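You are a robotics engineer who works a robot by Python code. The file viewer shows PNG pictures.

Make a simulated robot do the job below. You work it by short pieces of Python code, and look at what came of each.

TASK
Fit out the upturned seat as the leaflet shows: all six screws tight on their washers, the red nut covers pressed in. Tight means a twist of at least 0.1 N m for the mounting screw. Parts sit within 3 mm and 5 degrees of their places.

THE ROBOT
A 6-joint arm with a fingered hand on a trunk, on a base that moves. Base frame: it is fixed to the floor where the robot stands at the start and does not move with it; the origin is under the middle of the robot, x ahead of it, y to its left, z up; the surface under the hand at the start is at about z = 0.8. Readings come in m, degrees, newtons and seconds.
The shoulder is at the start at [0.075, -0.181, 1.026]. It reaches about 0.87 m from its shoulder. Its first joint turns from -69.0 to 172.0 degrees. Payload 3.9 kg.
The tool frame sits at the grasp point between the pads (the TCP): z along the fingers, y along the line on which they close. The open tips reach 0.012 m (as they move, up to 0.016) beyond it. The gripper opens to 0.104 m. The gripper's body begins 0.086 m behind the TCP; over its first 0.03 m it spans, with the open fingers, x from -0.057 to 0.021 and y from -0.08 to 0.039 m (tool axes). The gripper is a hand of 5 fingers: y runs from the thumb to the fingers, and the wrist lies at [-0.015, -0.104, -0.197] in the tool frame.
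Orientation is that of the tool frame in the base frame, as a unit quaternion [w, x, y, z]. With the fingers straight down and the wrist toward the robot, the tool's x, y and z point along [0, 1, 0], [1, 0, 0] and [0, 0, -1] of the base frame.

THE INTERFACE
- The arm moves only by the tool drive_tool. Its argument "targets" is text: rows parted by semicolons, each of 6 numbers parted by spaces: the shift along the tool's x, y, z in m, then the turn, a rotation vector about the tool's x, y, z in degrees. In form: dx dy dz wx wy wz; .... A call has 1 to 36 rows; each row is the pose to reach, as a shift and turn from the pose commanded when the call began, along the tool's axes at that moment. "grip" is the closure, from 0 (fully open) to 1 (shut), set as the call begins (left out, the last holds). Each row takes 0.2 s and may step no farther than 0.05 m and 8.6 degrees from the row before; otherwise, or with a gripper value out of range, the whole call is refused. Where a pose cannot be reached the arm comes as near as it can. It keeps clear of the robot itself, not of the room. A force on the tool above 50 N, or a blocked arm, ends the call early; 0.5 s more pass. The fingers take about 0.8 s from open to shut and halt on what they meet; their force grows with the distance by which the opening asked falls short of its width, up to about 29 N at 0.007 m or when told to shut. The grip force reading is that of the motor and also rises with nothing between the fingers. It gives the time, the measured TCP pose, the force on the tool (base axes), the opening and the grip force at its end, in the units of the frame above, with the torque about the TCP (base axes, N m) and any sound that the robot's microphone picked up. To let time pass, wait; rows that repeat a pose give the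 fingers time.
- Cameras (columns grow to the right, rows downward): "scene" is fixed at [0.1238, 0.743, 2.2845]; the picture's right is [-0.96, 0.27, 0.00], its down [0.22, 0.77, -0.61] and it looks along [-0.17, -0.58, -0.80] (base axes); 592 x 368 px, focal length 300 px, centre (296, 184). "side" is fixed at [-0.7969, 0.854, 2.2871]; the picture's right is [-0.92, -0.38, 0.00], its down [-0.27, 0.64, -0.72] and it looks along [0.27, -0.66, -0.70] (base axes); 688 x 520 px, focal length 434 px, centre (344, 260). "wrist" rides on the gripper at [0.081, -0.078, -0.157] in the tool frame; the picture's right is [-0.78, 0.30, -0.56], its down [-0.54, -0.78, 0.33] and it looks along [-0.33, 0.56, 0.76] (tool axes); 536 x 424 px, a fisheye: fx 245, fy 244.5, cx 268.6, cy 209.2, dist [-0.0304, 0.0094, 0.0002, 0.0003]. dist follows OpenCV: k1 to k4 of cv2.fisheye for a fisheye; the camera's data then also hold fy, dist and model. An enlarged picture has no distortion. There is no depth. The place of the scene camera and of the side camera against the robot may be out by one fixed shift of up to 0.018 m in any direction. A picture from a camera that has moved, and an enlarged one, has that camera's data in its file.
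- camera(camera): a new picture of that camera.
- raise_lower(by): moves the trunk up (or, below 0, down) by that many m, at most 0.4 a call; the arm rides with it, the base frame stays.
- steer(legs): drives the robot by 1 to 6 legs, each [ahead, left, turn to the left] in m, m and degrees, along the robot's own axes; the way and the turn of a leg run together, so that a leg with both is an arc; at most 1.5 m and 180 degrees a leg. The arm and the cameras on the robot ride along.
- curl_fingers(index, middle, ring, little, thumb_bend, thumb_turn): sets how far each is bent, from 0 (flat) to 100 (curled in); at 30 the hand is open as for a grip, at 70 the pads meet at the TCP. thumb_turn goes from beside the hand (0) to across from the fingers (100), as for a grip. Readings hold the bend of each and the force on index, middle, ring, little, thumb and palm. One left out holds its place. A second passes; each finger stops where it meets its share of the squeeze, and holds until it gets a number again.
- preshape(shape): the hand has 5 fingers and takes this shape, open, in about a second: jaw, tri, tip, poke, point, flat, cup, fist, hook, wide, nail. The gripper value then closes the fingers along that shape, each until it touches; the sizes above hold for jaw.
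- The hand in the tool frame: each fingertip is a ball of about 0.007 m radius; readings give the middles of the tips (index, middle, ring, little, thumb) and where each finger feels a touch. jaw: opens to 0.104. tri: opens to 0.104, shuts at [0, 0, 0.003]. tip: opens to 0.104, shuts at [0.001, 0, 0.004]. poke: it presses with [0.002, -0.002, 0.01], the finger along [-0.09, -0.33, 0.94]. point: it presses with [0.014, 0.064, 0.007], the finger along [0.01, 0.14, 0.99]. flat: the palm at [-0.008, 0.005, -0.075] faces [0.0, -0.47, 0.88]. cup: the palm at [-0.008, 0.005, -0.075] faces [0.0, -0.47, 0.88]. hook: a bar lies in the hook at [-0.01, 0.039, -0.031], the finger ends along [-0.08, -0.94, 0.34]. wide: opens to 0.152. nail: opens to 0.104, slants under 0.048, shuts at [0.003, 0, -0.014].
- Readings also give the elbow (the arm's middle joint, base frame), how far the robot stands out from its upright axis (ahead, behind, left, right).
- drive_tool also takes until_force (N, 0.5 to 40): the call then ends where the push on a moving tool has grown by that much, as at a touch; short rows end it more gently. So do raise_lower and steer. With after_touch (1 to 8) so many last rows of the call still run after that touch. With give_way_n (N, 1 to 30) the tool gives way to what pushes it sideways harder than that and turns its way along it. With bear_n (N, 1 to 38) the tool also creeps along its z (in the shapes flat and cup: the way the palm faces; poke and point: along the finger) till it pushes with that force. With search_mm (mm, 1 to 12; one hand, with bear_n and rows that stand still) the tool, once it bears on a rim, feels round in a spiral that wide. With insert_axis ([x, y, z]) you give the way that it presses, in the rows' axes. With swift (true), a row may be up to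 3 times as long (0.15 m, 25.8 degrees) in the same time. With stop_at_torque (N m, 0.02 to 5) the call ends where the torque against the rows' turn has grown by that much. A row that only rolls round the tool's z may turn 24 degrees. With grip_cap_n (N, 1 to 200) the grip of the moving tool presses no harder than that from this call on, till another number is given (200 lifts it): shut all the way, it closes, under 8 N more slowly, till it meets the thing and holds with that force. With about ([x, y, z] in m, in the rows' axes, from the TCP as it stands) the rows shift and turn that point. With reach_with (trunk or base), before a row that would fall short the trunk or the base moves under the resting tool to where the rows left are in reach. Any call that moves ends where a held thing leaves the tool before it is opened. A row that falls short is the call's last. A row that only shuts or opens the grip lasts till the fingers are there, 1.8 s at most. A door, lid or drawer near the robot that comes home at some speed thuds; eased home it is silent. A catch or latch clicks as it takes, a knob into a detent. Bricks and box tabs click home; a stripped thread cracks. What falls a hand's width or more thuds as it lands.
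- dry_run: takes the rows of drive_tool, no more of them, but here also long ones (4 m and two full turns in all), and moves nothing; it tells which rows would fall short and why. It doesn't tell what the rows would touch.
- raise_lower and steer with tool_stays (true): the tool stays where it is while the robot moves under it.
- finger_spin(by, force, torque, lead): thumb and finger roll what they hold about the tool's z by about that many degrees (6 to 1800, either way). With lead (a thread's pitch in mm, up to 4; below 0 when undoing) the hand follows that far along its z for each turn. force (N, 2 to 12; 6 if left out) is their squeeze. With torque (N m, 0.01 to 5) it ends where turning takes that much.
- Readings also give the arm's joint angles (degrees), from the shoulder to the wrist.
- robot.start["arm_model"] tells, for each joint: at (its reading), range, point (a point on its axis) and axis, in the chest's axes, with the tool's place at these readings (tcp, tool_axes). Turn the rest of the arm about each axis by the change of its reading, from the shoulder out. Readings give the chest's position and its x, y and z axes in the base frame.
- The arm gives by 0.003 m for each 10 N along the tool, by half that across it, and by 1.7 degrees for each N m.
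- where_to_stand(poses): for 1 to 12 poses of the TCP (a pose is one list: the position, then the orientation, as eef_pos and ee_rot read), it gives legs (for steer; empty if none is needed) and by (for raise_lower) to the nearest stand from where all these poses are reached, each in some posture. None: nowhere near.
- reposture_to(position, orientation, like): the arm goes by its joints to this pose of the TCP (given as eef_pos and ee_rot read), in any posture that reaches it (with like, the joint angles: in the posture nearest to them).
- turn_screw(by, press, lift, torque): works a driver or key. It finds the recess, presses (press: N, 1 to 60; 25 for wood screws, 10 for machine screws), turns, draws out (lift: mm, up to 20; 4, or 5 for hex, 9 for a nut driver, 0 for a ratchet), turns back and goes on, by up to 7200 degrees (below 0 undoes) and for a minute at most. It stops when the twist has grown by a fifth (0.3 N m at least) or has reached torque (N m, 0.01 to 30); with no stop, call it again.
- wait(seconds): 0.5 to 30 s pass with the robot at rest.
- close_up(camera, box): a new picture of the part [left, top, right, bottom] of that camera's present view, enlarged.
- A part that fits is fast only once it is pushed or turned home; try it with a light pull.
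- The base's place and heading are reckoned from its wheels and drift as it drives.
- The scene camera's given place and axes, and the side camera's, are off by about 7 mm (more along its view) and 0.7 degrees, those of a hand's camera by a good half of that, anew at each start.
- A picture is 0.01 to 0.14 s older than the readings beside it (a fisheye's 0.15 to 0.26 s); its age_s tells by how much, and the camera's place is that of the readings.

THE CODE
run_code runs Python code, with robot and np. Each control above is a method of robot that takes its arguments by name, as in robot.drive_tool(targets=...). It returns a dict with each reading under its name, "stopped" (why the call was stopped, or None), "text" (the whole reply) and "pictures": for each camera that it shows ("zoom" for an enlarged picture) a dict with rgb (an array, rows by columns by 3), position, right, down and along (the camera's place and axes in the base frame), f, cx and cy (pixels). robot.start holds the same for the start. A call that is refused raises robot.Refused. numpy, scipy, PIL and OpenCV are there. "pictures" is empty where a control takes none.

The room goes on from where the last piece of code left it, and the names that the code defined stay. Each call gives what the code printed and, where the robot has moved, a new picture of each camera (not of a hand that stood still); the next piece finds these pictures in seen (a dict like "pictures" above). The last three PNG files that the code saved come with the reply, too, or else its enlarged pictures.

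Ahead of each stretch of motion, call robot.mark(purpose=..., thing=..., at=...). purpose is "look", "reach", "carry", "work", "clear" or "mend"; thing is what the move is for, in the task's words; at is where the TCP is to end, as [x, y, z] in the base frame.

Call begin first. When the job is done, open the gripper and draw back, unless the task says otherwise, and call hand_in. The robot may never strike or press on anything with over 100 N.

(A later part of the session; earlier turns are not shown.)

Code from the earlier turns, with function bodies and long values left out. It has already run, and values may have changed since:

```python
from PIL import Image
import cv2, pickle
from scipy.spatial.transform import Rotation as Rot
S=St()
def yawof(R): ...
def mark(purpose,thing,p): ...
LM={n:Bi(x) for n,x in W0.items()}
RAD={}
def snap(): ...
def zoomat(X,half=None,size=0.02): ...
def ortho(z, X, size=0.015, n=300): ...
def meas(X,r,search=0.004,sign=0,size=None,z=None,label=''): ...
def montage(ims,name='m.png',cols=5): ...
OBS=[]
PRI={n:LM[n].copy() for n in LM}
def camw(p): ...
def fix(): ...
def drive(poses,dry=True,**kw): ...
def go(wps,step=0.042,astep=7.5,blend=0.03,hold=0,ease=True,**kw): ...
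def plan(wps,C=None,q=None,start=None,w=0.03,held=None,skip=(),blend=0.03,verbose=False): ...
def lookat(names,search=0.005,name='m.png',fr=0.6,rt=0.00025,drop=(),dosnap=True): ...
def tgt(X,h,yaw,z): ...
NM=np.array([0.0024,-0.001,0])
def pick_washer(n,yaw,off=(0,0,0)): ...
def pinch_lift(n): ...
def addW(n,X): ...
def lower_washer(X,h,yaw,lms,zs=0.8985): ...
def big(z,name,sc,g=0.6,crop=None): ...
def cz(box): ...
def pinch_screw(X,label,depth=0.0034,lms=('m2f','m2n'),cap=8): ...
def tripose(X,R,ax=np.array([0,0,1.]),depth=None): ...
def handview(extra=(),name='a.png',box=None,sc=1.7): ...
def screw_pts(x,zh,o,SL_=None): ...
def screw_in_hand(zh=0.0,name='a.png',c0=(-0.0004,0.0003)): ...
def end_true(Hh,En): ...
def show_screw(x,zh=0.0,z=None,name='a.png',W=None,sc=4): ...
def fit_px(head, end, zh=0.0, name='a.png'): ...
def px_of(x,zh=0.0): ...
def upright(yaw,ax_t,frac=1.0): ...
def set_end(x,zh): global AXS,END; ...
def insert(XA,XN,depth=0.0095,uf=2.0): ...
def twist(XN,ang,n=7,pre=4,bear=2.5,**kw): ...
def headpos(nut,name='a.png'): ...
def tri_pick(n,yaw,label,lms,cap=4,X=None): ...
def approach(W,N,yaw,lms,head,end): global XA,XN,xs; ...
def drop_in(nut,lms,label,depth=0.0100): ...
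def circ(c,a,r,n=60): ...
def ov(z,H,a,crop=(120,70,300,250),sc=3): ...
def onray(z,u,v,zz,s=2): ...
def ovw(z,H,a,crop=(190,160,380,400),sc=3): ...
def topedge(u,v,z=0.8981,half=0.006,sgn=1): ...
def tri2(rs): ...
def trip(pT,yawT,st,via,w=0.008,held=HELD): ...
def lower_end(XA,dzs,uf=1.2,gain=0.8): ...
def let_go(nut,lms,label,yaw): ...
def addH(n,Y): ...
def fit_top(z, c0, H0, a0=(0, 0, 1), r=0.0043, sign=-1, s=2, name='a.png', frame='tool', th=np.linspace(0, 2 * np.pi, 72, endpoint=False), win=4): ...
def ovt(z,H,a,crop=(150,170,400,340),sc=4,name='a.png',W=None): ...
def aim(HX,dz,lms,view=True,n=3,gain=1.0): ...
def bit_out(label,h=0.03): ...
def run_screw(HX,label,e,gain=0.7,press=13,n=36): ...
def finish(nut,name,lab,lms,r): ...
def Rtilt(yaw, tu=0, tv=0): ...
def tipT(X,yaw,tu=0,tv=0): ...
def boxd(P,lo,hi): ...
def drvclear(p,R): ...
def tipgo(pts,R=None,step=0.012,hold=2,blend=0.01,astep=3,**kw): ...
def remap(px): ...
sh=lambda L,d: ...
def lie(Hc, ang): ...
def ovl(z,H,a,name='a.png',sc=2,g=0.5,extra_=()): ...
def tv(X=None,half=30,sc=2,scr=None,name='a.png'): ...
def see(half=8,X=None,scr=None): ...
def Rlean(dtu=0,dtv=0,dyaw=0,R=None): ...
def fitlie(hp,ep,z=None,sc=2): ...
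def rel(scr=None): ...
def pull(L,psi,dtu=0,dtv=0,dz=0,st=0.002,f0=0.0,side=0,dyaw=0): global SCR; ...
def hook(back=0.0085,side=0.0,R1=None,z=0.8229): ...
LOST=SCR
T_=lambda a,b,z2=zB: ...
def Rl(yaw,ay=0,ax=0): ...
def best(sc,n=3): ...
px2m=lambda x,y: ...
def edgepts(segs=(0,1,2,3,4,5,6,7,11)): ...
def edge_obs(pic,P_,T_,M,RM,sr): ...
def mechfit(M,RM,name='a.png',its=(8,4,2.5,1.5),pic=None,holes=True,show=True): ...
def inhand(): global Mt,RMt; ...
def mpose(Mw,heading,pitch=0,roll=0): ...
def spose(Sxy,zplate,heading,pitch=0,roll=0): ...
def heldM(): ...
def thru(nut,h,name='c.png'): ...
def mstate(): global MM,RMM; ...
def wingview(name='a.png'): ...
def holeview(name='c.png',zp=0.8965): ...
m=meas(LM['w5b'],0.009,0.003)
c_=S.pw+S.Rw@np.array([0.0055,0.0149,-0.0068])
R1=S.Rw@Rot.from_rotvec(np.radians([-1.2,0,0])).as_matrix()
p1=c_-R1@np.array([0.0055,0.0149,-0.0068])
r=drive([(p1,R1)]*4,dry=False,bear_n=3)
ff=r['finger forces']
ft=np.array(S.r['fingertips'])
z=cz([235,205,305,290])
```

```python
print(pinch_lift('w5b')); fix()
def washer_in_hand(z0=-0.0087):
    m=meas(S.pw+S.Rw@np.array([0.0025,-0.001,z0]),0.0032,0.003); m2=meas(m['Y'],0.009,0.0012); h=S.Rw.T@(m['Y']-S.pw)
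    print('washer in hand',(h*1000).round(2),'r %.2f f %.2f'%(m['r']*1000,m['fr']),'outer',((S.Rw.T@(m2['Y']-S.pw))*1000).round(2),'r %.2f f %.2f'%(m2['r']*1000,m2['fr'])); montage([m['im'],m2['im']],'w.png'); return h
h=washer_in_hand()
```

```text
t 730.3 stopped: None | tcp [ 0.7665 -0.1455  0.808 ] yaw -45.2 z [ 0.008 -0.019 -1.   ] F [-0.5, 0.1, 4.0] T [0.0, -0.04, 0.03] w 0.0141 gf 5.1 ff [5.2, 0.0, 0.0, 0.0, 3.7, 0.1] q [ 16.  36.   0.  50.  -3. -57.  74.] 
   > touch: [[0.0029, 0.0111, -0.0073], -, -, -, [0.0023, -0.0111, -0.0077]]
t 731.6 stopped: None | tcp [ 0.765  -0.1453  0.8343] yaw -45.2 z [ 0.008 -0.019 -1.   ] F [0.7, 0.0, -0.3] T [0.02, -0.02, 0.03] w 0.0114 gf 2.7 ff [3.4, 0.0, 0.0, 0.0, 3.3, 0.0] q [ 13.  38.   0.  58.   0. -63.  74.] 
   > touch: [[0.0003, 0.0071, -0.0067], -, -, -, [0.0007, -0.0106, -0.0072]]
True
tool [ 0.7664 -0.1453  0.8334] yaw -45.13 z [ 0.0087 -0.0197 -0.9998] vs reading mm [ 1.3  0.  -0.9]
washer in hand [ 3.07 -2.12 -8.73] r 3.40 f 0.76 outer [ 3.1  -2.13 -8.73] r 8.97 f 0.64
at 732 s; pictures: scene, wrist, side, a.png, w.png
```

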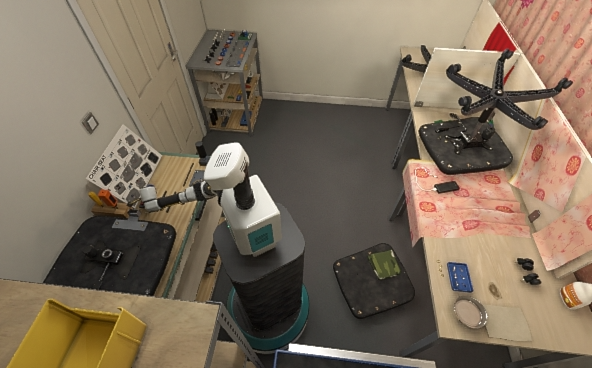

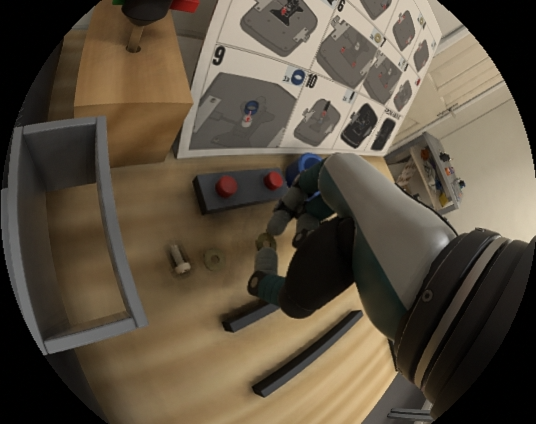

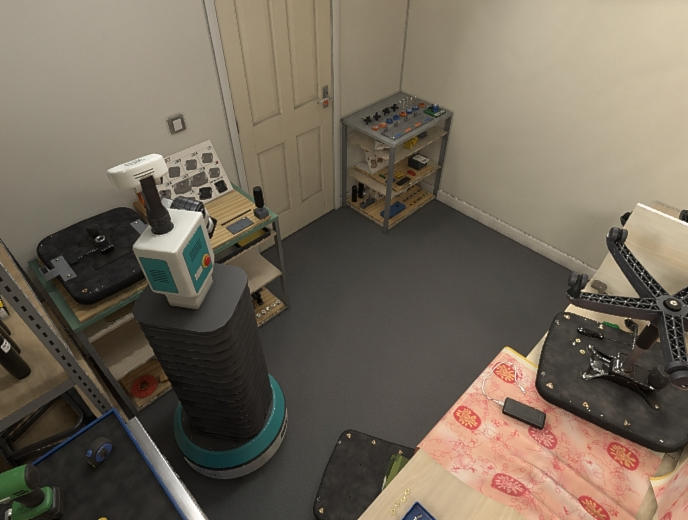

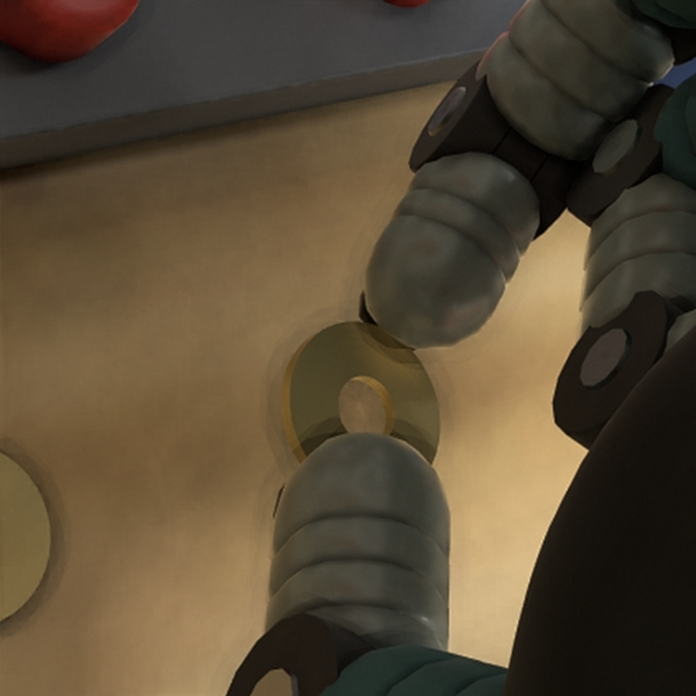

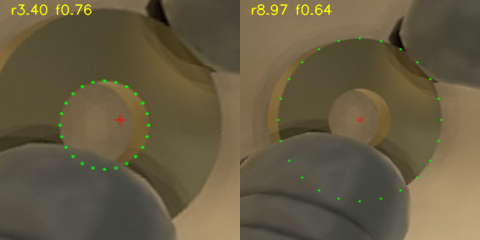

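```python
XL=np.r_[(LM['ML_near'][:2]+LM['hML'][:2])/2,0.8965]; XR=np.r_[(LM['MR_near'][:2]+LM['hMR'][:2])/2,0.8965]
mark('carry','washer onto the mechanism\'s left hole',tgt(XL,h,60,0.8895))
wB=[(np.array([0.765,-0.13,0.93]),-42),(np.array([0.73,0.03,0.965]),0),(tgt(XL,h,60,0.95)+[0,-0.03,0],57),(tgt(XL,h,60,0.8965-0.0072+0.024),60)]
r=go(wB,step=0.036,hold=2)
LML=['hML','hMR','HLn2','HLf2','CL','HRf2']; lookat(LML,search=0.005); h=washer_in_hand()
```

```text
t 736.7 stopped: None | tcp [0.6893 0.3065 0.9151] yaw 60.1 z [ 0.002  0.002 -1.   ] F [-0.7, 1.1, -0.5] T [-0.03, 0.04, 0.01] w 0.0106 gf 2.9 ff [2.9, 0.0, 0.2, 0.1, 3.0, 0.0] q [ 29.   8.   0.  80.  24. -76. -26.] 
   > mean force: [-0.03, 0.0, 0.03]
   > touch: [[0.0, 0.0073, -0.0064], -, -, -, [0.0019, -0.0106, -0.0061]]
hML [-1.7  0.6] r3.63 f0.83 | hMR [-2.   1.5] r3.62 f0.96 | HLn2 [-2.8 -2.5] r4.53 f0.35 | CL [-1.2  0.3] r3.56 f1.00 | 
used ['hML', 'hMR', 'CL'] | cmd [0.6908 0.3075 0.9133]
dc [0.05 6.71 2.35 4.3  6.76 2.37] sd [0.43 0.35 0.78 0.89 0.76 1.13] rms mm 0.06 tips [1.7 0.5 1.2] T [ 1.5 -2.8  0.   0.   0.  15.4]
 view 229 dv [ 0.02  0.    0.01  0.01 -0.02 -0.01] rms 0.00 3
tool [0.6895 0.3065 0.9146] yaw 59.95 z [ 0.0023  0.0033 -1.    ] vs reading mm [-0.8  0.4 -0.5]
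washer in hand [ 3.29 -2.21 -8.71] r 3.35 f 0.78 outer [ 3.34 -2.19 -8.7 ] r 8.92 f 0.61
at 737 s; pictures: scene, wrist, side, m.png, w.png
```

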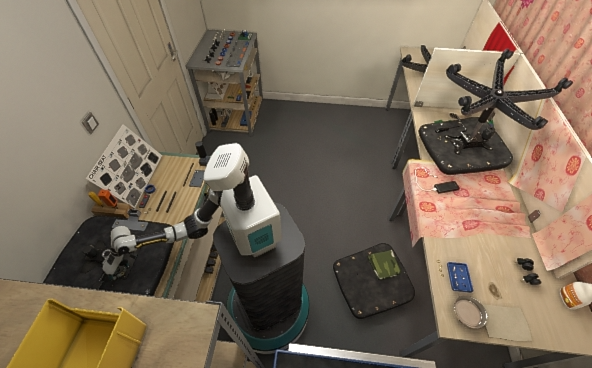

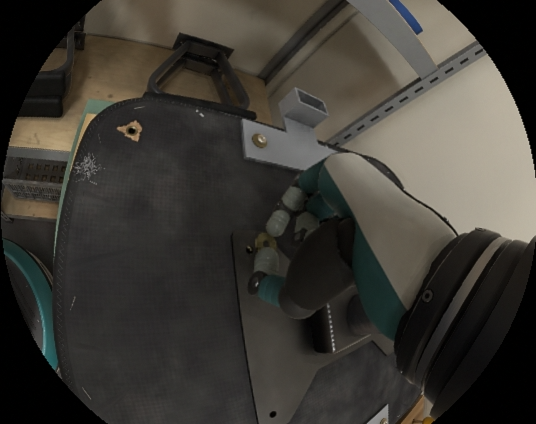

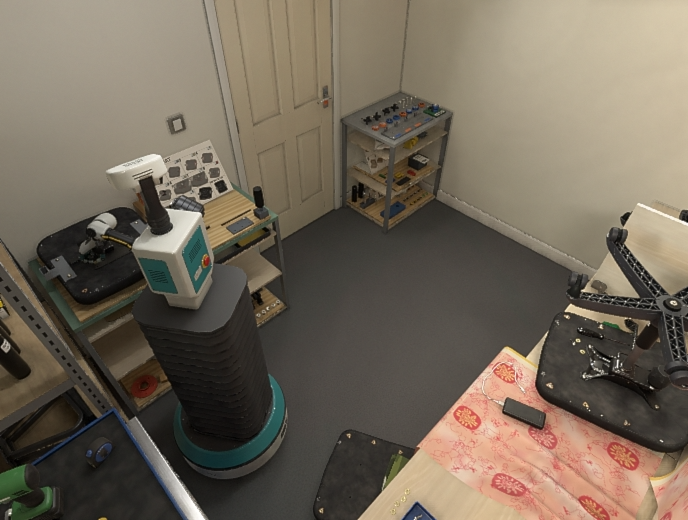

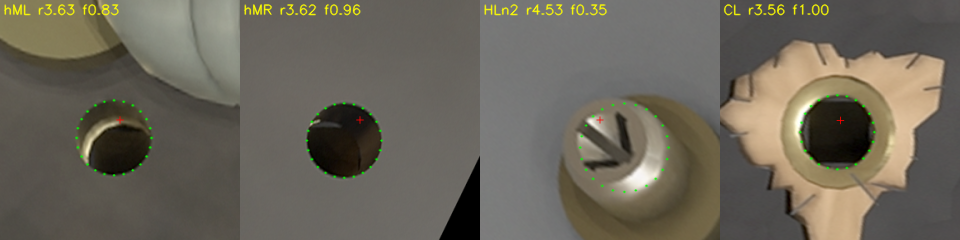

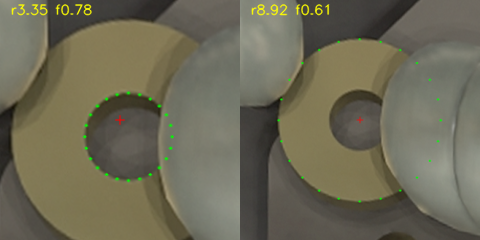

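```python
print(LM['hML'],LM['hMR'],LM['ML_near'],LM['MR_near'])
XL=LM['hML']-[0.0002,0.0001,0]; zs=XL[2]; LML=['hMR','HLn2','CL']
h=lower_washer(XL,h,60,LML,zs=zs+0.0008)
```

```text
[0.6868 0.3075 0.8962] [0.6856 0.158  0.8957] [0.6868 0.307  0.8934] [0.6865 0.1571 0.8933]
t 737.7 stopped: None | tcp [0.6903 0.3079 0.8915] yaw 60.1 z [-0.002  0.    -1.   ] F [0.0, -0.5, 0.5] T [0.01, 0.01, -0.03] w 0.0106 gf 2.5 ff [3.0, 0.0, 0.0, 0.0, 2.9, 0.0] q [ 29.   8.   0.  76.  24. -72. -28.] 
   > mean force: [0.24, 0.07, 0.31]
   > touch: [[0.0002, 0.0072, -0.0069], -, -, -, [0.0015, -0.0102, -0.0071]]
HLn2 [-1.5 -1.7] r4.23 f0.83 | CL [ 0.4 -0. ] r3.56 f1.00 | 
used ['HLn2', 'CL'] | cmd [0.6905 0.3077 0.891 ]
dc [0.05 6.71 2.35 4.3  6.76 2.37] sd [0.43 0.35 0.78 0.89 0.76 1.13] rms mm 0.06 tips [1.7 0.5 1.2] T [ 0.6 -1.9  0.   0.  -0.  13.6]
 view 230 dv [-0.18 -0.03  0.12  0.1   0.18  0.01] rms 0.00 2
tool [0.6906 0.3077 0.8891] yaw 59.88 z [-0.0034  0.0023 -1.    ] vs reading mm [ 0.7  0.  -2.4]
washer in hand [ 4.05 -2.98 -8.69] r 3.23 f 0.44 outer [ 3.39 -2.16 -8.7 ] r 8.89 f 0.61
err mm [-0.994  -0.3355  1.5984]
at 738 s; pictures: scene, wrist, side, m.png, w.png
```

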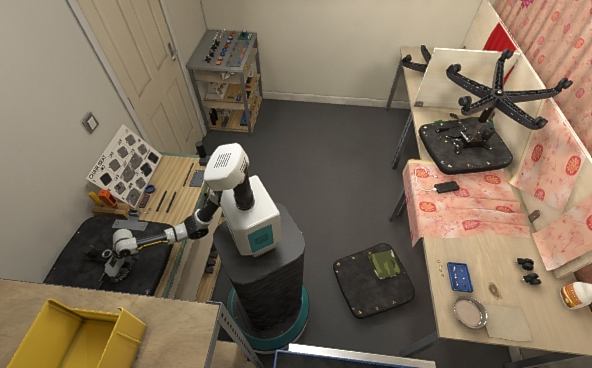

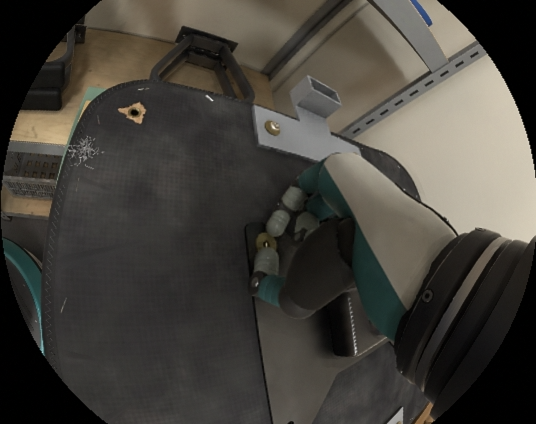

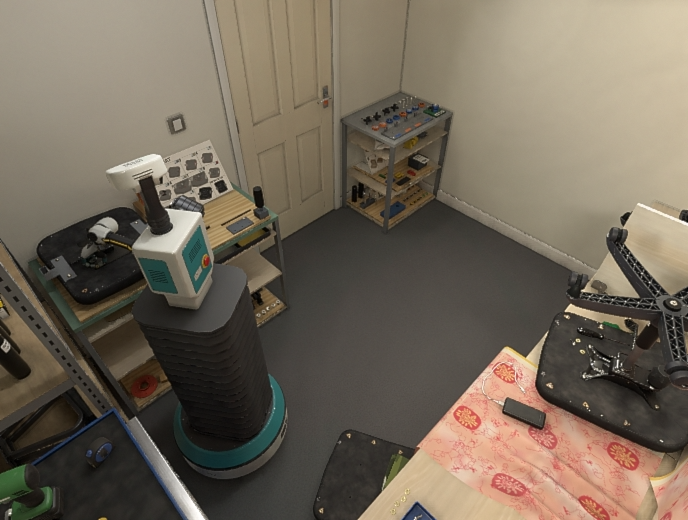

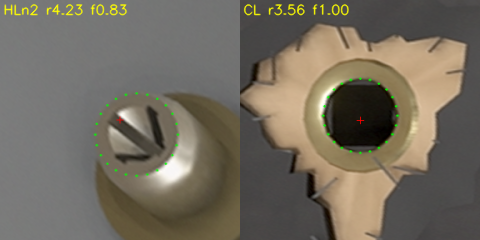

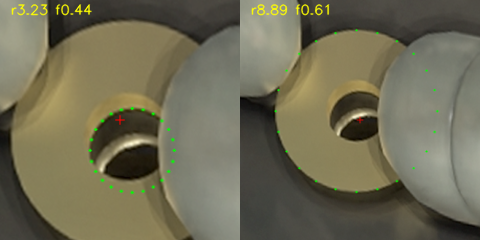

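```python
def washer_in_hand(z0=-0.0087,h0=None):
    m2=meas(S.pw+S.Rw@(np.array([0.003,-0.002,z0]) if h0 is None else np.r_[h0[:2],z0]),0.009,0.002); h=S.Rw.T@(m2['Y']-S.pw)
    print('washer in hand',(h*1000).round(2),'r %.2f f %.2f'%(m2['r']*1000,m2['fr'])); montage([m2['im']],'w.png'); return h
def thruview(X,nut,Wc,name='c.png'):
    z=zoomat(X,half=12); o=camw(z)[0]; n=800; size=0.011; im=ortho(z,np.r_[X[:2],X[2]],size,n); v=np.clip(255*(im/im.max())**0.6,0,255).astype('uint8').copy(); k=2*size/n
    for c,r_,col in((LM[nut],0.00355,(0,255,0)),(LM[nut],0.0058,(0,255,255)),(X,0.00365,(255,255,0)),(Wc,0.00335,(255,0,255)),(Wc,0.009,(255,0,255))):
        for p in circ(c,np.array([0,0,1.]),r_,36): p=o+(p-o)*(X[2]-o[2])/(p[2]-o[2]); cv2.circle(v,(int(round(n/2-.5-(p[1]-X[1])/k)),int(round(n/2-.5-(p[0]-X[0])/k))),1,col,-1)
    Image.fromarray(v).save(name); print('px/mm',0.001/k,'cam',(o-X).round(3))
OBS[:]=[o for o in OBS if o[1]!=S.view]; lookat(['CL'],dosnap=False)
h=washer_in_hand(); S.Wc=S.pw+S.Rw@h; print((S.Wc-XL)*1000); thruview(LM['hML'],'ML_near',S.Wc)
```

```text
CL [ 0. -0.] r3.57 f1.00 | 
used ['CL'] | cmd [0.6906 0.3077 0.8891]
dc [0.05 6.71 2.35 4.3  6.76 2.37] sd [0.43 0.35 0.78 0.89 0.76 1.13] rms mm 0.06 tips [1.7 0.5 1.2] T [ 1.4 -2.9  0.   0.   0.  15.6]
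 view 230 dv [-0.17  0.01  0.01  0.03  0.18  0.16] rms 0.00 1
tool [0.6907 0.308  0.889 ] yaw 60.01 z [-0.0034  0.0022 -1.    ] vs reading mm [ 0.7  0.1 -2.5]
washer in hand [ 3.39 -2.15 -8.7 ] r 8.89 f 0.61
[0.1764 0.4182 1.4805]
px/mm 36.36363636363637 cam [-0.103 -0.033  0.146]
at 738 s; pictures: m.png, w.png, c.png
```

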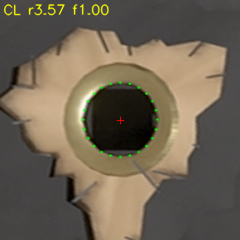

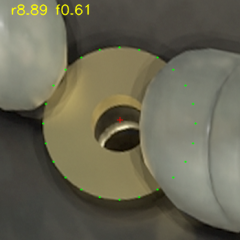

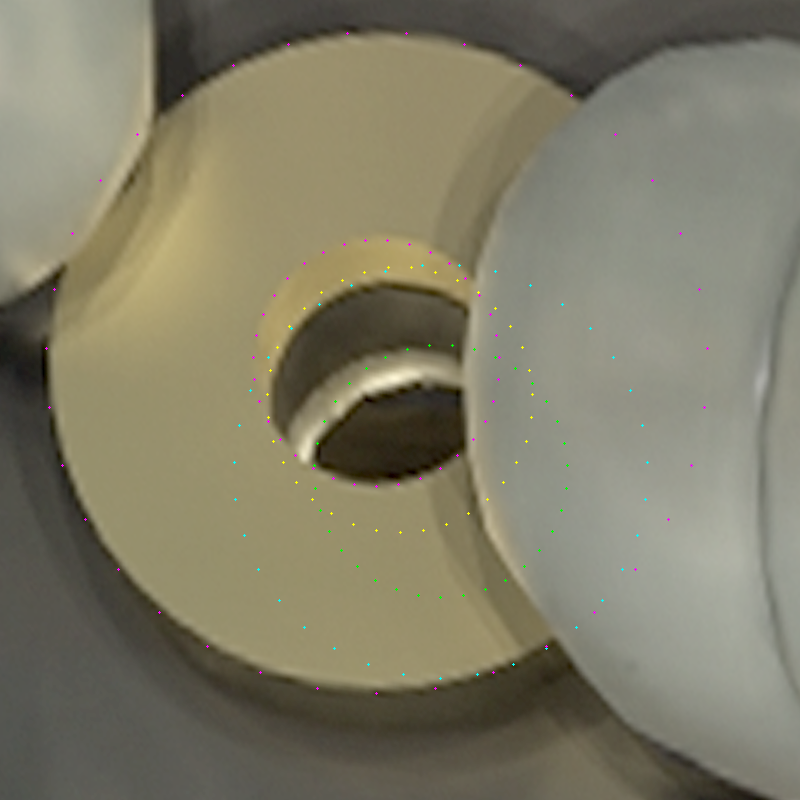

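```python
def release_washer(X,name,e,dz,lms,label):
    p=S.pw-np.r_[e[:2],0]; R0=S.Rw
    drive([(p+[0,0,0.0003],R0),(p-[0,0,dz],R0),(p-[0,0,dz],R0)],dry=False)
    mark('clear',label,S.pw+[0,0,0.03])
    drive([(S.pw,S.Rw)],dry=False,grip=0.79)
    p0=S.pw.copy(); drive([(p0+[0,0,z],R0) for z in(0.003,0.012,0.028,0.036,0.036,0.036)],dry=False)
    lookat(lms); m=meas(X+[0,0,0.0016],0.009,0.002); print('washer-aim',(m['Y']-X)*1000,m['r'],m['fr']); addW(name,m['Y']); return m
RAD.pop('hML',None)
m=release_washer(XL,'WML',np.array([0.00035,0.00035,0]),0.0009,['hMR','CL'],'washer on the left hole'); thruview(LM['hML'],'ML_near',m['Y'])
```

```text
t 738.4 stopped: None | tcp [0.6892 0.3086 0.89  ] yaw 60.1 z [-0.002  0.    -1.   ] F [-0.5, 0.2, 0.0] T [-0.02, 0.02, -0.01] w 0.011 gf 3.3 ff [3.8, 0.0, 0.0, 0.1, 3.4, 0.0] q [ 29.   8.   0.  76.  24. -72. -28.] 
   > touch: [[0.0007, 0.0084, -0.007], -, -, -, [0.0023, -0.01, -0.0072]]
t 739.4 stopped: None | tcp [0.6892 0.3085 0.89  ] yaw 60.1 z [-0.002  0.    -1.   ] F [-0.9, -0.7, 0.3] T [-0.01, 0.0, -0.02] w 0.0203 gf 0.1 ff [0.2, 0.0, 0.0, 0.1, 0.0, 0.0] q [ 29.   8.   0.  76.  24. -72. -28.] 
   > mean force: [0.22, 0.0, 0.29]
t 740.7 stopped: None | tcp [0.6904 0.3085 0.9262] yaw 60.1 z [-0.002 -0.002 -1.   ] F [-0.2, -0.2, 0.0] T [-0.03, 0.0, -0.01] w 0.0213 gf 0.2 ff [0.0, 0.0, 0.1, 0.0, 0.1, 0.1] q [ 30.   8.   0.  82.  23. -78. -25.] 
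   > mean force: [-0.09, -0.12, 0.5]
hMR [2.8 0.3] r3.68 f0.96 | CL [1.3 2.3] r3.60 f1.00 | 
used ['hMR', 'CL'] | cmd [0.6904 0.3077 0.9241]
dc [0.05 6.71 2.34 4.3  6.75 2.36] sd [0.43 0.35 0.78 0.89 0.76 1.13] rms mm 0.06 tips [1.7 0.5 1.2] T [ 0.9 -3.6  0.   0.  -0.  15.6]
 view 231 dv [-0.77 -0.68 -0.76 -0.93  1.29 -0.79] rms 0.00 2
tool [0.6895 0.3067 0.9246] yaw 60.01 z [-0.0042  0.0001 -1.    ] vs reading mm [-0.4 -1.1 -1.6]
washer-aim [-0.0436 -0.7408  1.6   ] 0.00896064491222057 1.0
px/mm 36.36363636363637 cam [-0.104 -0.033  0.182]
at 741 s; pictures: scene, wrist, side, m.png, c.png
```

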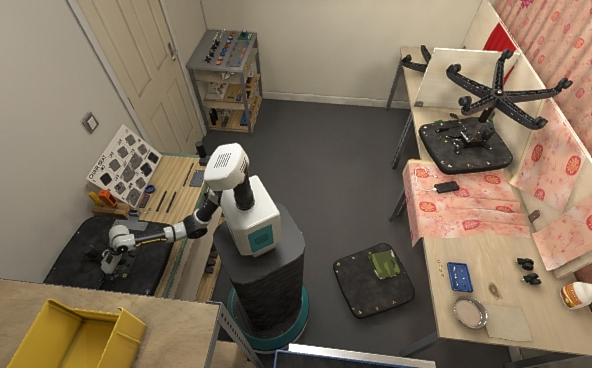

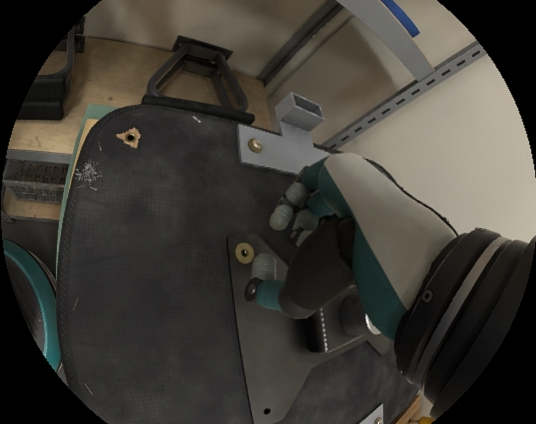

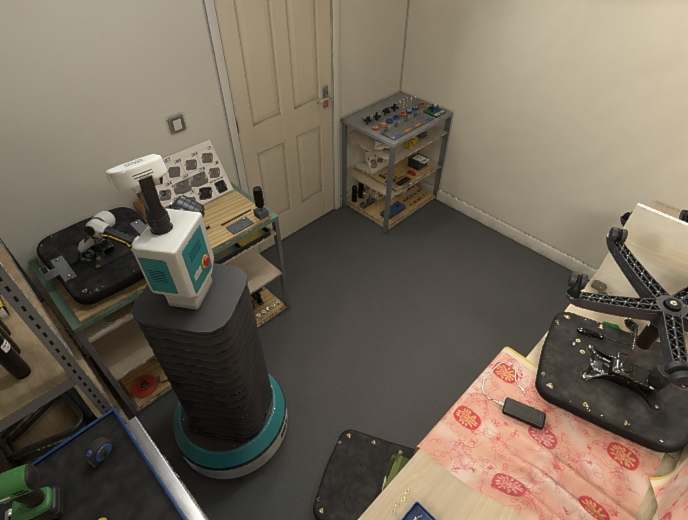

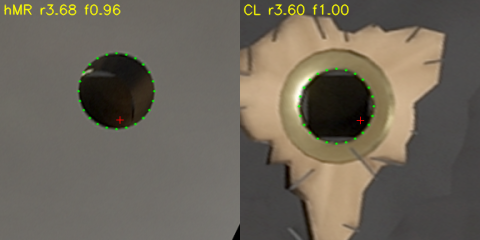

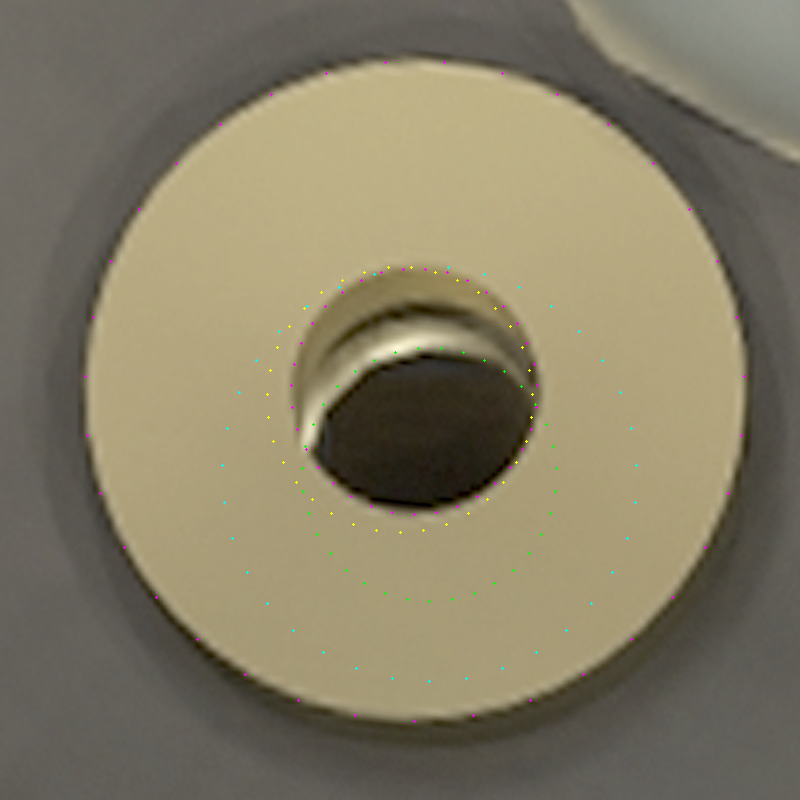

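```python
RW=Rl(-45,0,-0.8); ph=LM['w6b']-RW@NM; ph[2]=0.8145-0.0072+0.022
wA=[(S.pw+[0.005,-0.03,0.035],55),(np.array([0.73,0.04,0.97]),0),(np.array([0.768,-0.10,0.94]),-43),(ph,RW)]
print(plan(wA+[(ph-[0,0,0.022],RW)],w=0.014,skip=('table',)))
mark('reach','second washer for the mechanism',ph-[0,0,0.022])
r=go(wA,hold=2); lookat(['w6b'],search=0.005)
m=meas(LM['w6b'],0.009,0.004); print(m['Y'],m['r'],m['fr'],S.Rw.T@(m['Y']-S.pw)); Image.fromarray(m['im']).save('b.png')
S.zscr.append(zoomat(LOST[0],half=25))
```

```text
n 19 margin 33 err 0.0001 elbow_z 1.05 maxdq 9 det -36..-20 q [ 19.  33.   0.  49.  -6. -57.  74.]
    cov1 0.002(hand3@18), covh 0.005(hand3@18), rail 0.008(hand5@18), tubeR 0.014(hand12@18)
t 744.9 stopped: None | tcp [ 0.7684 -0.1119  0.8322] yaw -44.8 z [ 0.01 -0.01 -1.  ] F [0.2, 0.0, 0.2] T [-0.01, 0.0, 0.02] w 0.0213 gf 0.1 ff [0.0, 0.0, 0.1, 0.0, 0.0, 0.0] q [ 15.  35.   0.  58.  -3. -64.  74.] 
   > mean force: [-0.24, -0.35, -0.1]
w6b [-0.4 -0.3] r9.01 f0.50 | 
used [] | cmd [ 0.7684 -0.1138  0.8293]
tool [ 0.7695 -0.1139  0.8303] yaw -44.84 z [ 0.0144 -0.0088 -0.9999] vs reading mm [ 1.1 -2.  -1.9]
[ 0.769  -0.1116  0.8162] 0.009029223171001577 0.6111111111111112 [ 0.0012 -0.0022  0.014 ]
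at 745 s; pictures: scene, wrist, side, m.png, b.png
```

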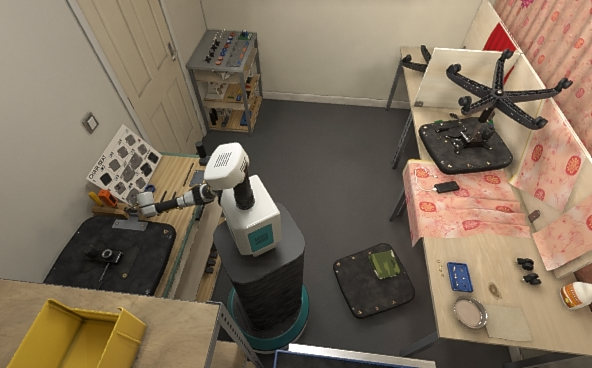

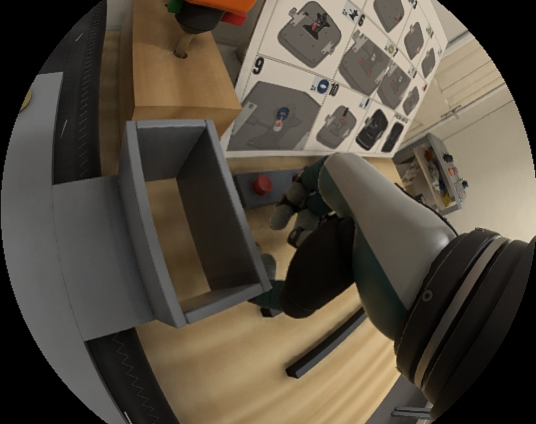

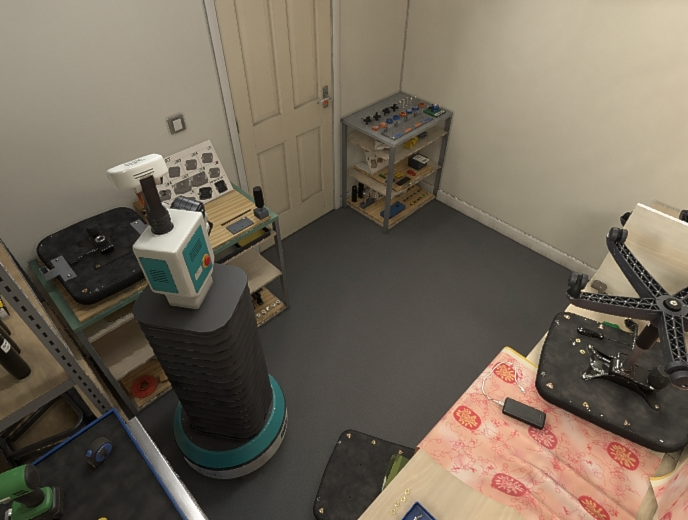

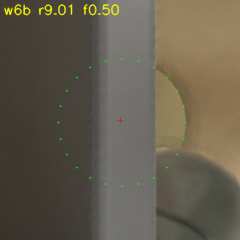

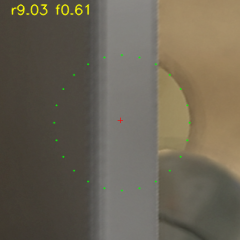

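```python
Xw=np.array([0.7692,-0.1114,0.8162]); p=Xw-RW@NM; p[2]=0.8145-0.0072+0.0025
go([(p,RW)],step=0.012,until_force=3)
r=drive([(S.pw,S.Rw)]*6,dry=False,bear_n=3); ff=r['finger forces']; ft=np.array(r['fingertips']); print([(S.pw+S.Rw@f).round(4) for f in ft[[0,4]]])
if ff[0]+ff[4]<1.2: r=drive([(S.pw,S.Rw)]*3,dry=False,bear_n=3); ff=r['finger forces']
if ff[0]+ff[4]>=1.2: print(pinch_lift('w6b'))
```

```text
t 746.3 stopped: None | tcp [ 0.7682 -0.1132  0.8105] yaw -44.8 z [ 0.01 -0.01 -1.  ] F [-0.5, -0.3, 0.4] T [0.02, -0.02, -0.03] w 0.0213 gf 0.1 ff [0.0, 0.0, 0.0, 0.1, 0.1, 0.1] q [ 17.  33.   0.  53.  -5. -60.  75.] 
t 747.7 stopped: None | tcp [ 0.7684 -0.1128  0.8094] yaw -44.8 z [ 0.012 -0.011 -1.   ] F [-0.6, 1.0, 3.4] T [0.0, -0.01, -0.01] w 0.0219 gf 0.0 ff [1.3, 0.0, 0.0, 0.0, 1.8, 0.1] q [ 17.  33.   0.  52.  -6. -59.  75.] 
   > mean force: [-0.42, 0.08, 1.52]
   > touch: [[0.0058, 0.0144, -0.0073], -, -, -, [0.0021, -0.0189, -0.0071]]
[array([ 0.7834, -0.1228,  0.8236]), array([ 0.7566, -0.0965,  0.824 ])]
t 748.5 stopped: None | tcp [ 0.7689 -0.1146  0.8088] yaw -44.7 z [ 0.016 -0.009 -1.   ] F [0.0, -0.9, 2.3] T [-0.02, -0.02, -0.01] w 0.0116 gf 4.9 ff [3.7, 0.0, 0.1, 0.0, 1.9, 0.1] q [ 17.  33.   0.  52.  -6. -59.  75.] 
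   > touch: [[0.0024, 0.0069, -0.0072], -, -, -, [0.0002, -0.0113, -0.0064]]
t 749.8 stopped: None | tcp [ 0.7701 -0.1135  0.8329] yaw -44.8 z [ 0.013 -0.008 -1.   ] F [0.1, 0.8, 0.5] T [0.01, 0.0, 0.03] w 0.0112 gf 5.2 ff [5.7, 0.1, 0.0, 0.0, 5.7, 0.0] q [ 15.  35.   0.  59.  -3. -64.  74.] 
   > touch: [[-0.001, 0.007, -0.0084], -, -, -, [0.0008, -0.0088, -0.0067]]
True
at 750 s; pictures: scene, wrist, side, a.png
```

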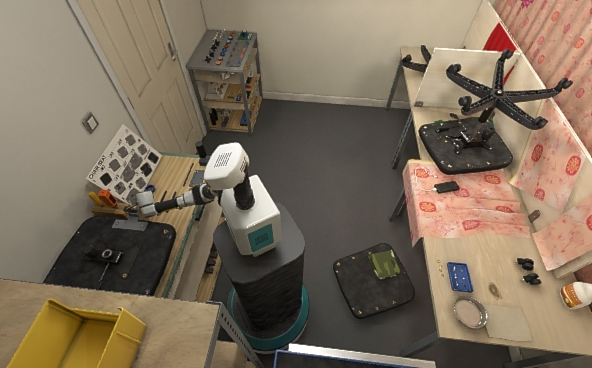

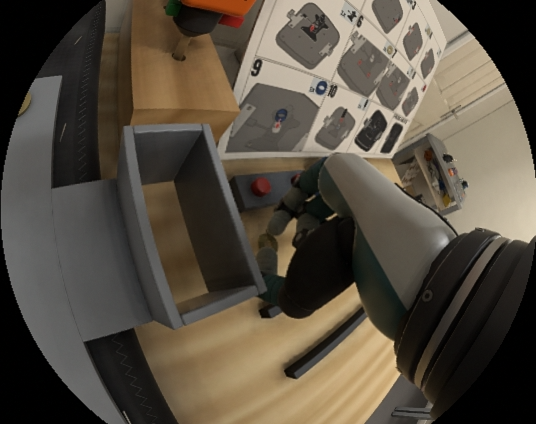

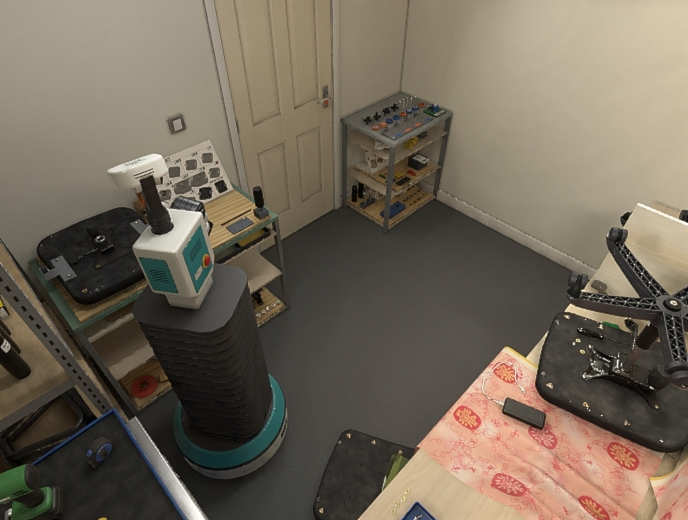

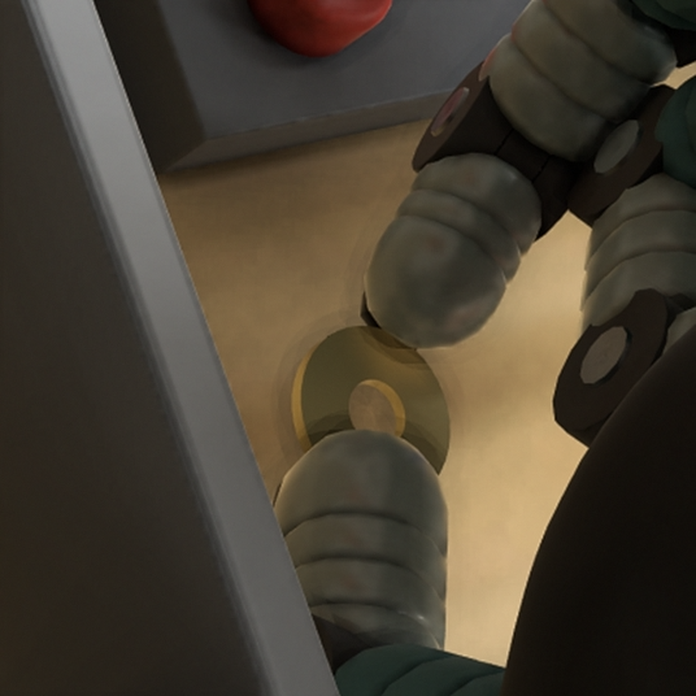

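```python
fix(); h=washer_in_hand()
XR=LM['hMR']+[0.00012,-0.00015,0]
mark('carry','washer onto the mechanism\'s right hole',tgt(XR,h,25,0.8895))
wB=[(np.array([0.767,-0.105,0.93]),-42),(np.array([0.73,0.03,0.965]),-10),(tgt(XR,h,25,0.95)+[0,-0.02,0],22),(tgt(XR,h,25,0.8965-0.0072+0.024),25)]
print(plan(wB,w=0.008))
r=go(wB,step=0.036,hold=2)
LMR=['hMR','WML','CR','HRn2','HLn2','HLf2']; lookat(LMR,search=0.005); h=washer_in_hand(h0=h)
```

```text
tool [ 0.7698 -0.113   0.8329] yaw -44.89 z [ 0.0145 -0.0089 -0.9999] vs reading mm [-0.3  0.4  0. ]
washer in hand [ 1.93 -1.85 -8.7 ] r 8.90 f 0.58
n 13 margin 35 err 0.0001 elbow_z 1.04 maxdq 9 det -27..-21 q [ 11.  23.   0.  97.  15. -71.  13.]
    tubeR 0.023(hand8@0), seat 0.026(tip@12), mbox 0.034(hand3@12), cov1 0.036(tip@0)
t 753.1 stopped: None | tcp [0.6914 0.1531 0.915 ] yaw 24.9 z [-0.006 -0.004 -1.   ] F [-0.4, 0.9, -0.3] T [0.02, -0.01, 0.03] w 0.0109 gf 5.3 ff [4.4, 0.0, 0.1, 0.0, 4.3, 0.0] q [ 11.  23.   0.  98.  15. -73.  13.] 
   > mean force: [0.55, 0.19, -0.02]
   > touch: [[-0.0015, 0.0071, -0.0089], -, -, -, [-0.0011, -0.0103, -0.0074]]
hMR [-0.5  2.4] r3.75 f0.93 | WML [-0.5 -1.2] r9.02 f0.69 | HRn2 [-0.9  0.5] r4.31 f0.94 | HLn2 [-3.3 -4.3] r4.27 f0.29 | HLf2 [-0.2 -2. ] r4.40 f0.35 | 
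used ['hMR', 'WML', 'HRn2'] | cmd [0.692  0.1527 0.9133]
dc [0.05 6.71 2.36 4.28 6.77 2.39] sd [0.43 0.35 0.78 0.89 0.75 1.13] rms mm 0.06 tips [1.7 0.5 1.2] T [ 1.4 -4.3  0.   0.  -0.  16.6]
 view 234 dv [ 0.14 -0.15  0.2  -0.35 -0.34 -0.04] rms 0.00 3
tool [0.6934 0.1519 0.9142] yaw 25.04 z [-0.0066 -0.0032 -1.    ] vs reading mm [ 1.7 -1.2 -0.8]
washer in hand [ 1.59 -2.58 -8.69] r 9.10 f 0.57
at 753 s; pictures: scene, wrist, side, m.png, w.png
```

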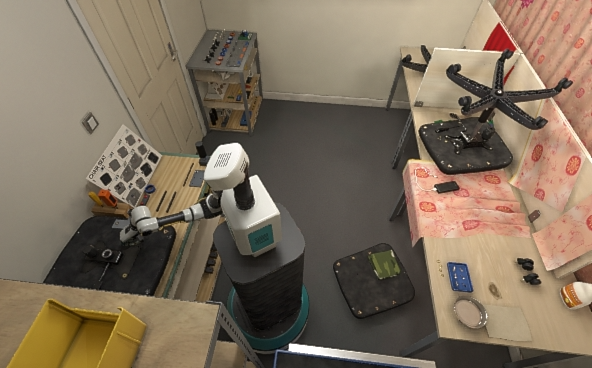

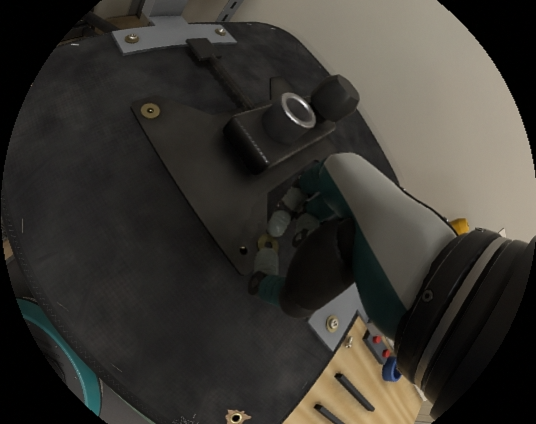

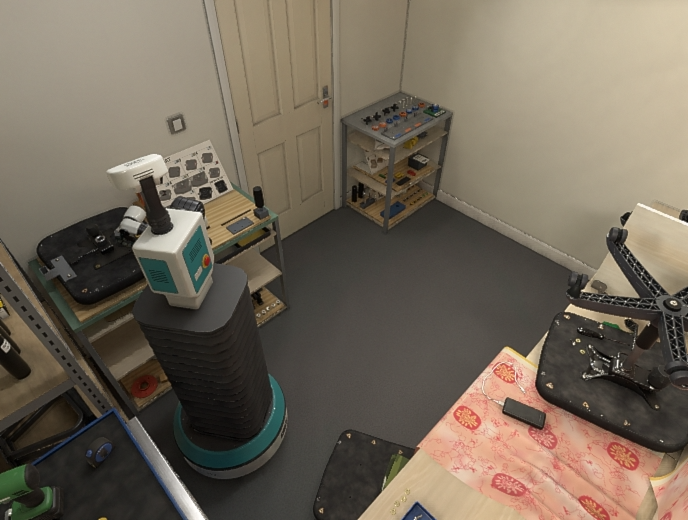

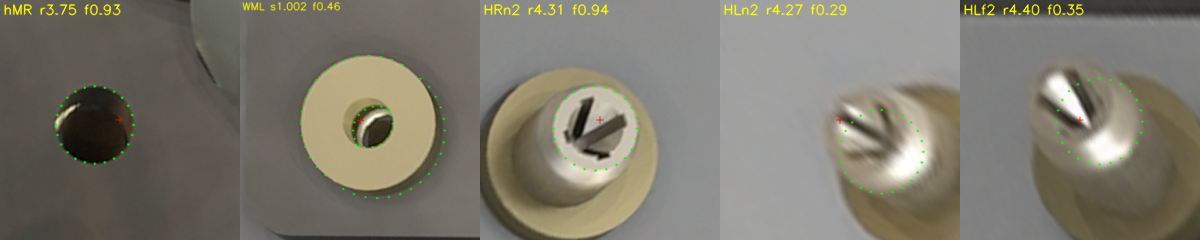

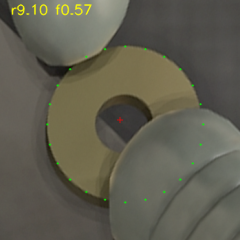

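```python
RAD['WML']=0.00899; OBS[:]=[o for o in OBS if not(o[1]==S.view and o[0]=='WML')]; lookat(['WML'],search=0.002,dosnap=False)
XR=LM['hMR']+[0.00012,-0.00015,0]; print(XR,LM['MR_near']); zs=0.8962
p=tgt(XR,h,25,zs-0.0072+0.002); go([(p,25)],step=0.02,hold=2)
RAD.pop('hMR',None); LMR=['WML','CR','HRn2']; lookat(LMR,search=0.004); h=washer_in_hand(h0=h); S.Wc=S.pw+S.Rw@h; print('err mm',(S.Wc-XR)*1000); thruview(LM['hMR'],'MR_near',S.Wc)
```

```text
WML [-0.   0.1] r9.05 f0.67 | 
used ['WML'] | cmd [0.6934 0.1519 0.9142]
dc [0.05 6.71 2.36 4.28 6.77 2.39] sd [0.43 0.35 0.78 0.89 0.75 1.13] rms mm 0.06 tips [1.7 0.5 1.2] T [ 1.4 -4.3  0.   0.  -0.  16.6]
 view 234 dv [ 0.14 -0.15  0.2  -0.35 -0.34 -0.04] rms 0.00 3
tool [0.6934 0.1519 0.9142] yaw 25.04 z [-0.0066 -0.0032 -1.    ] vs reading mm [ 1.7 -1.2 -0.8]
[0.6872 0.1566 0.8947] [0.6865 0.1571 0.8933]
t 754.2 stopped: None | tcp [0.689  0.1558 0.8914] yaw 24.9 z [-0.     0.004 -1.   ] F [0.7, 0.3, 0.1] T [-0.02, -0.01, 0.03] w 0.0109 gf 4.6 ff [4.4, 0.0, 0.1, 0.0, 4.5, 0.0] q [ 10.  21.   0.  96.  14. -69.  13.] 
   > mean force: [-0.15, 0.43, 0.18]
   > touch: [[-0.0013, 0.007, -0.0077], -, -, -, [-0.0011, -0.0101, -0.0071]]
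WML [-1.4  0.2] r9.00 f0.72 | HRn2 [-1.7  1.6] r4.28 f0.94 | 
used ['WML', 'HRn2'] | cmd [0.6903 0.1562 0.891 ]
dc [0.04 6.7  2.38 4.27 6.81 2.43] sd [0.43 0.35 0.78 0.89 0.75 1.13] rms mm 0.06 tips [1.7 0.5 1.2] T [ 1.6 -4.6  0.   0.  -0.  16.7]
 view 235 dv [ 0.54 -0.37  0.54 -0.97 -1.04 -0.04] rms 0.00 2
tool [0.6899 0.1556 0.8911] yaw 24.92 z [-0.0003  0.0052 -1.    ] vs reading mm [ 0.8 -0.  -0.3]
washer in hand [ 1.59 -2.56 -8.7 ] r 9.12 f 0.58
err mm [-0.2879 -0.7002  5.083 ]
px/mm 36.36363636363637 cam [-0.104  0.033  0.15 ]
at 754 s; pictures: scene, wrist, side, m.png, w.png, c.png
```

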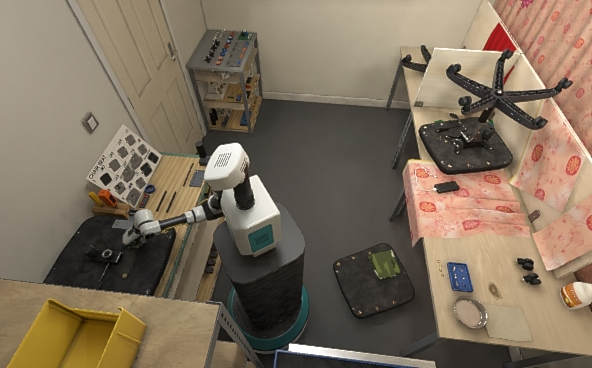

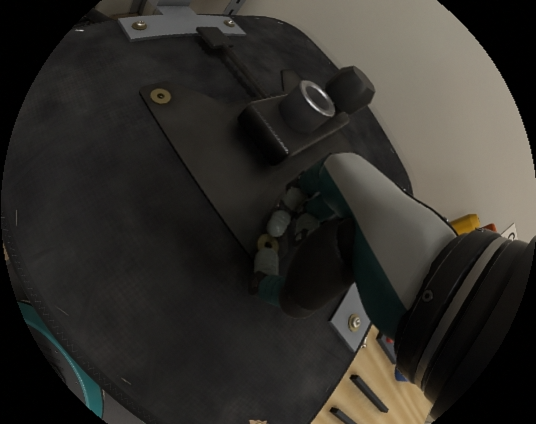

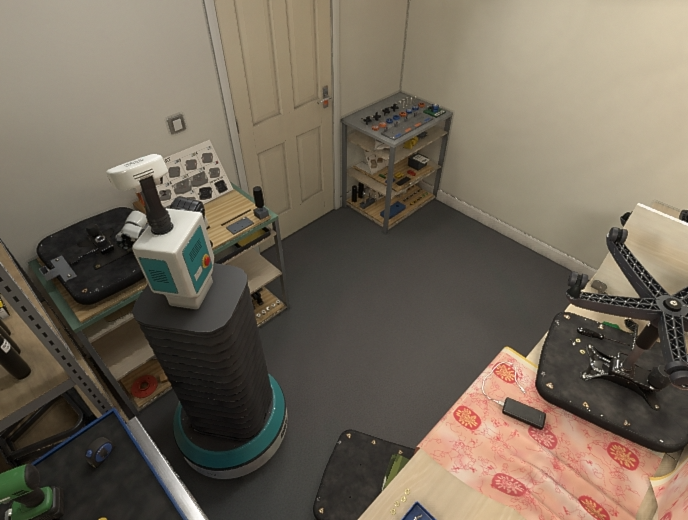

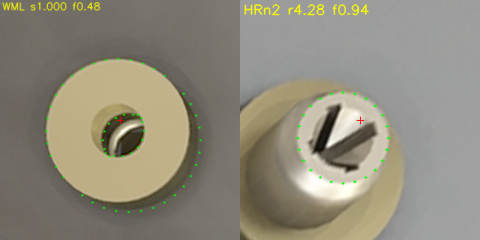

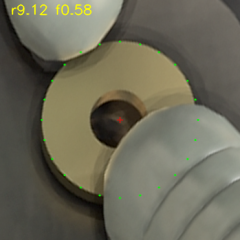

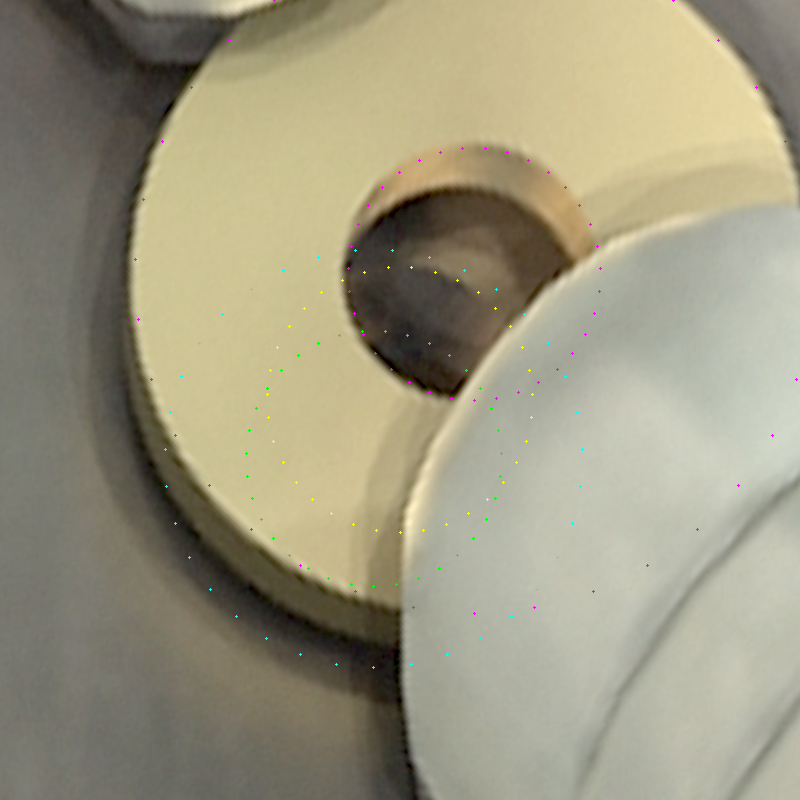

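```python
import inspect
print(S.pw,yawof(S.Rw),S.Wc)
```

```text
[0.6899 0.1556 0.8911] 24.915788733687496 [0.687  0.1559 0.8998]
at 754 s; pictures: none, as the robot has not moved
```

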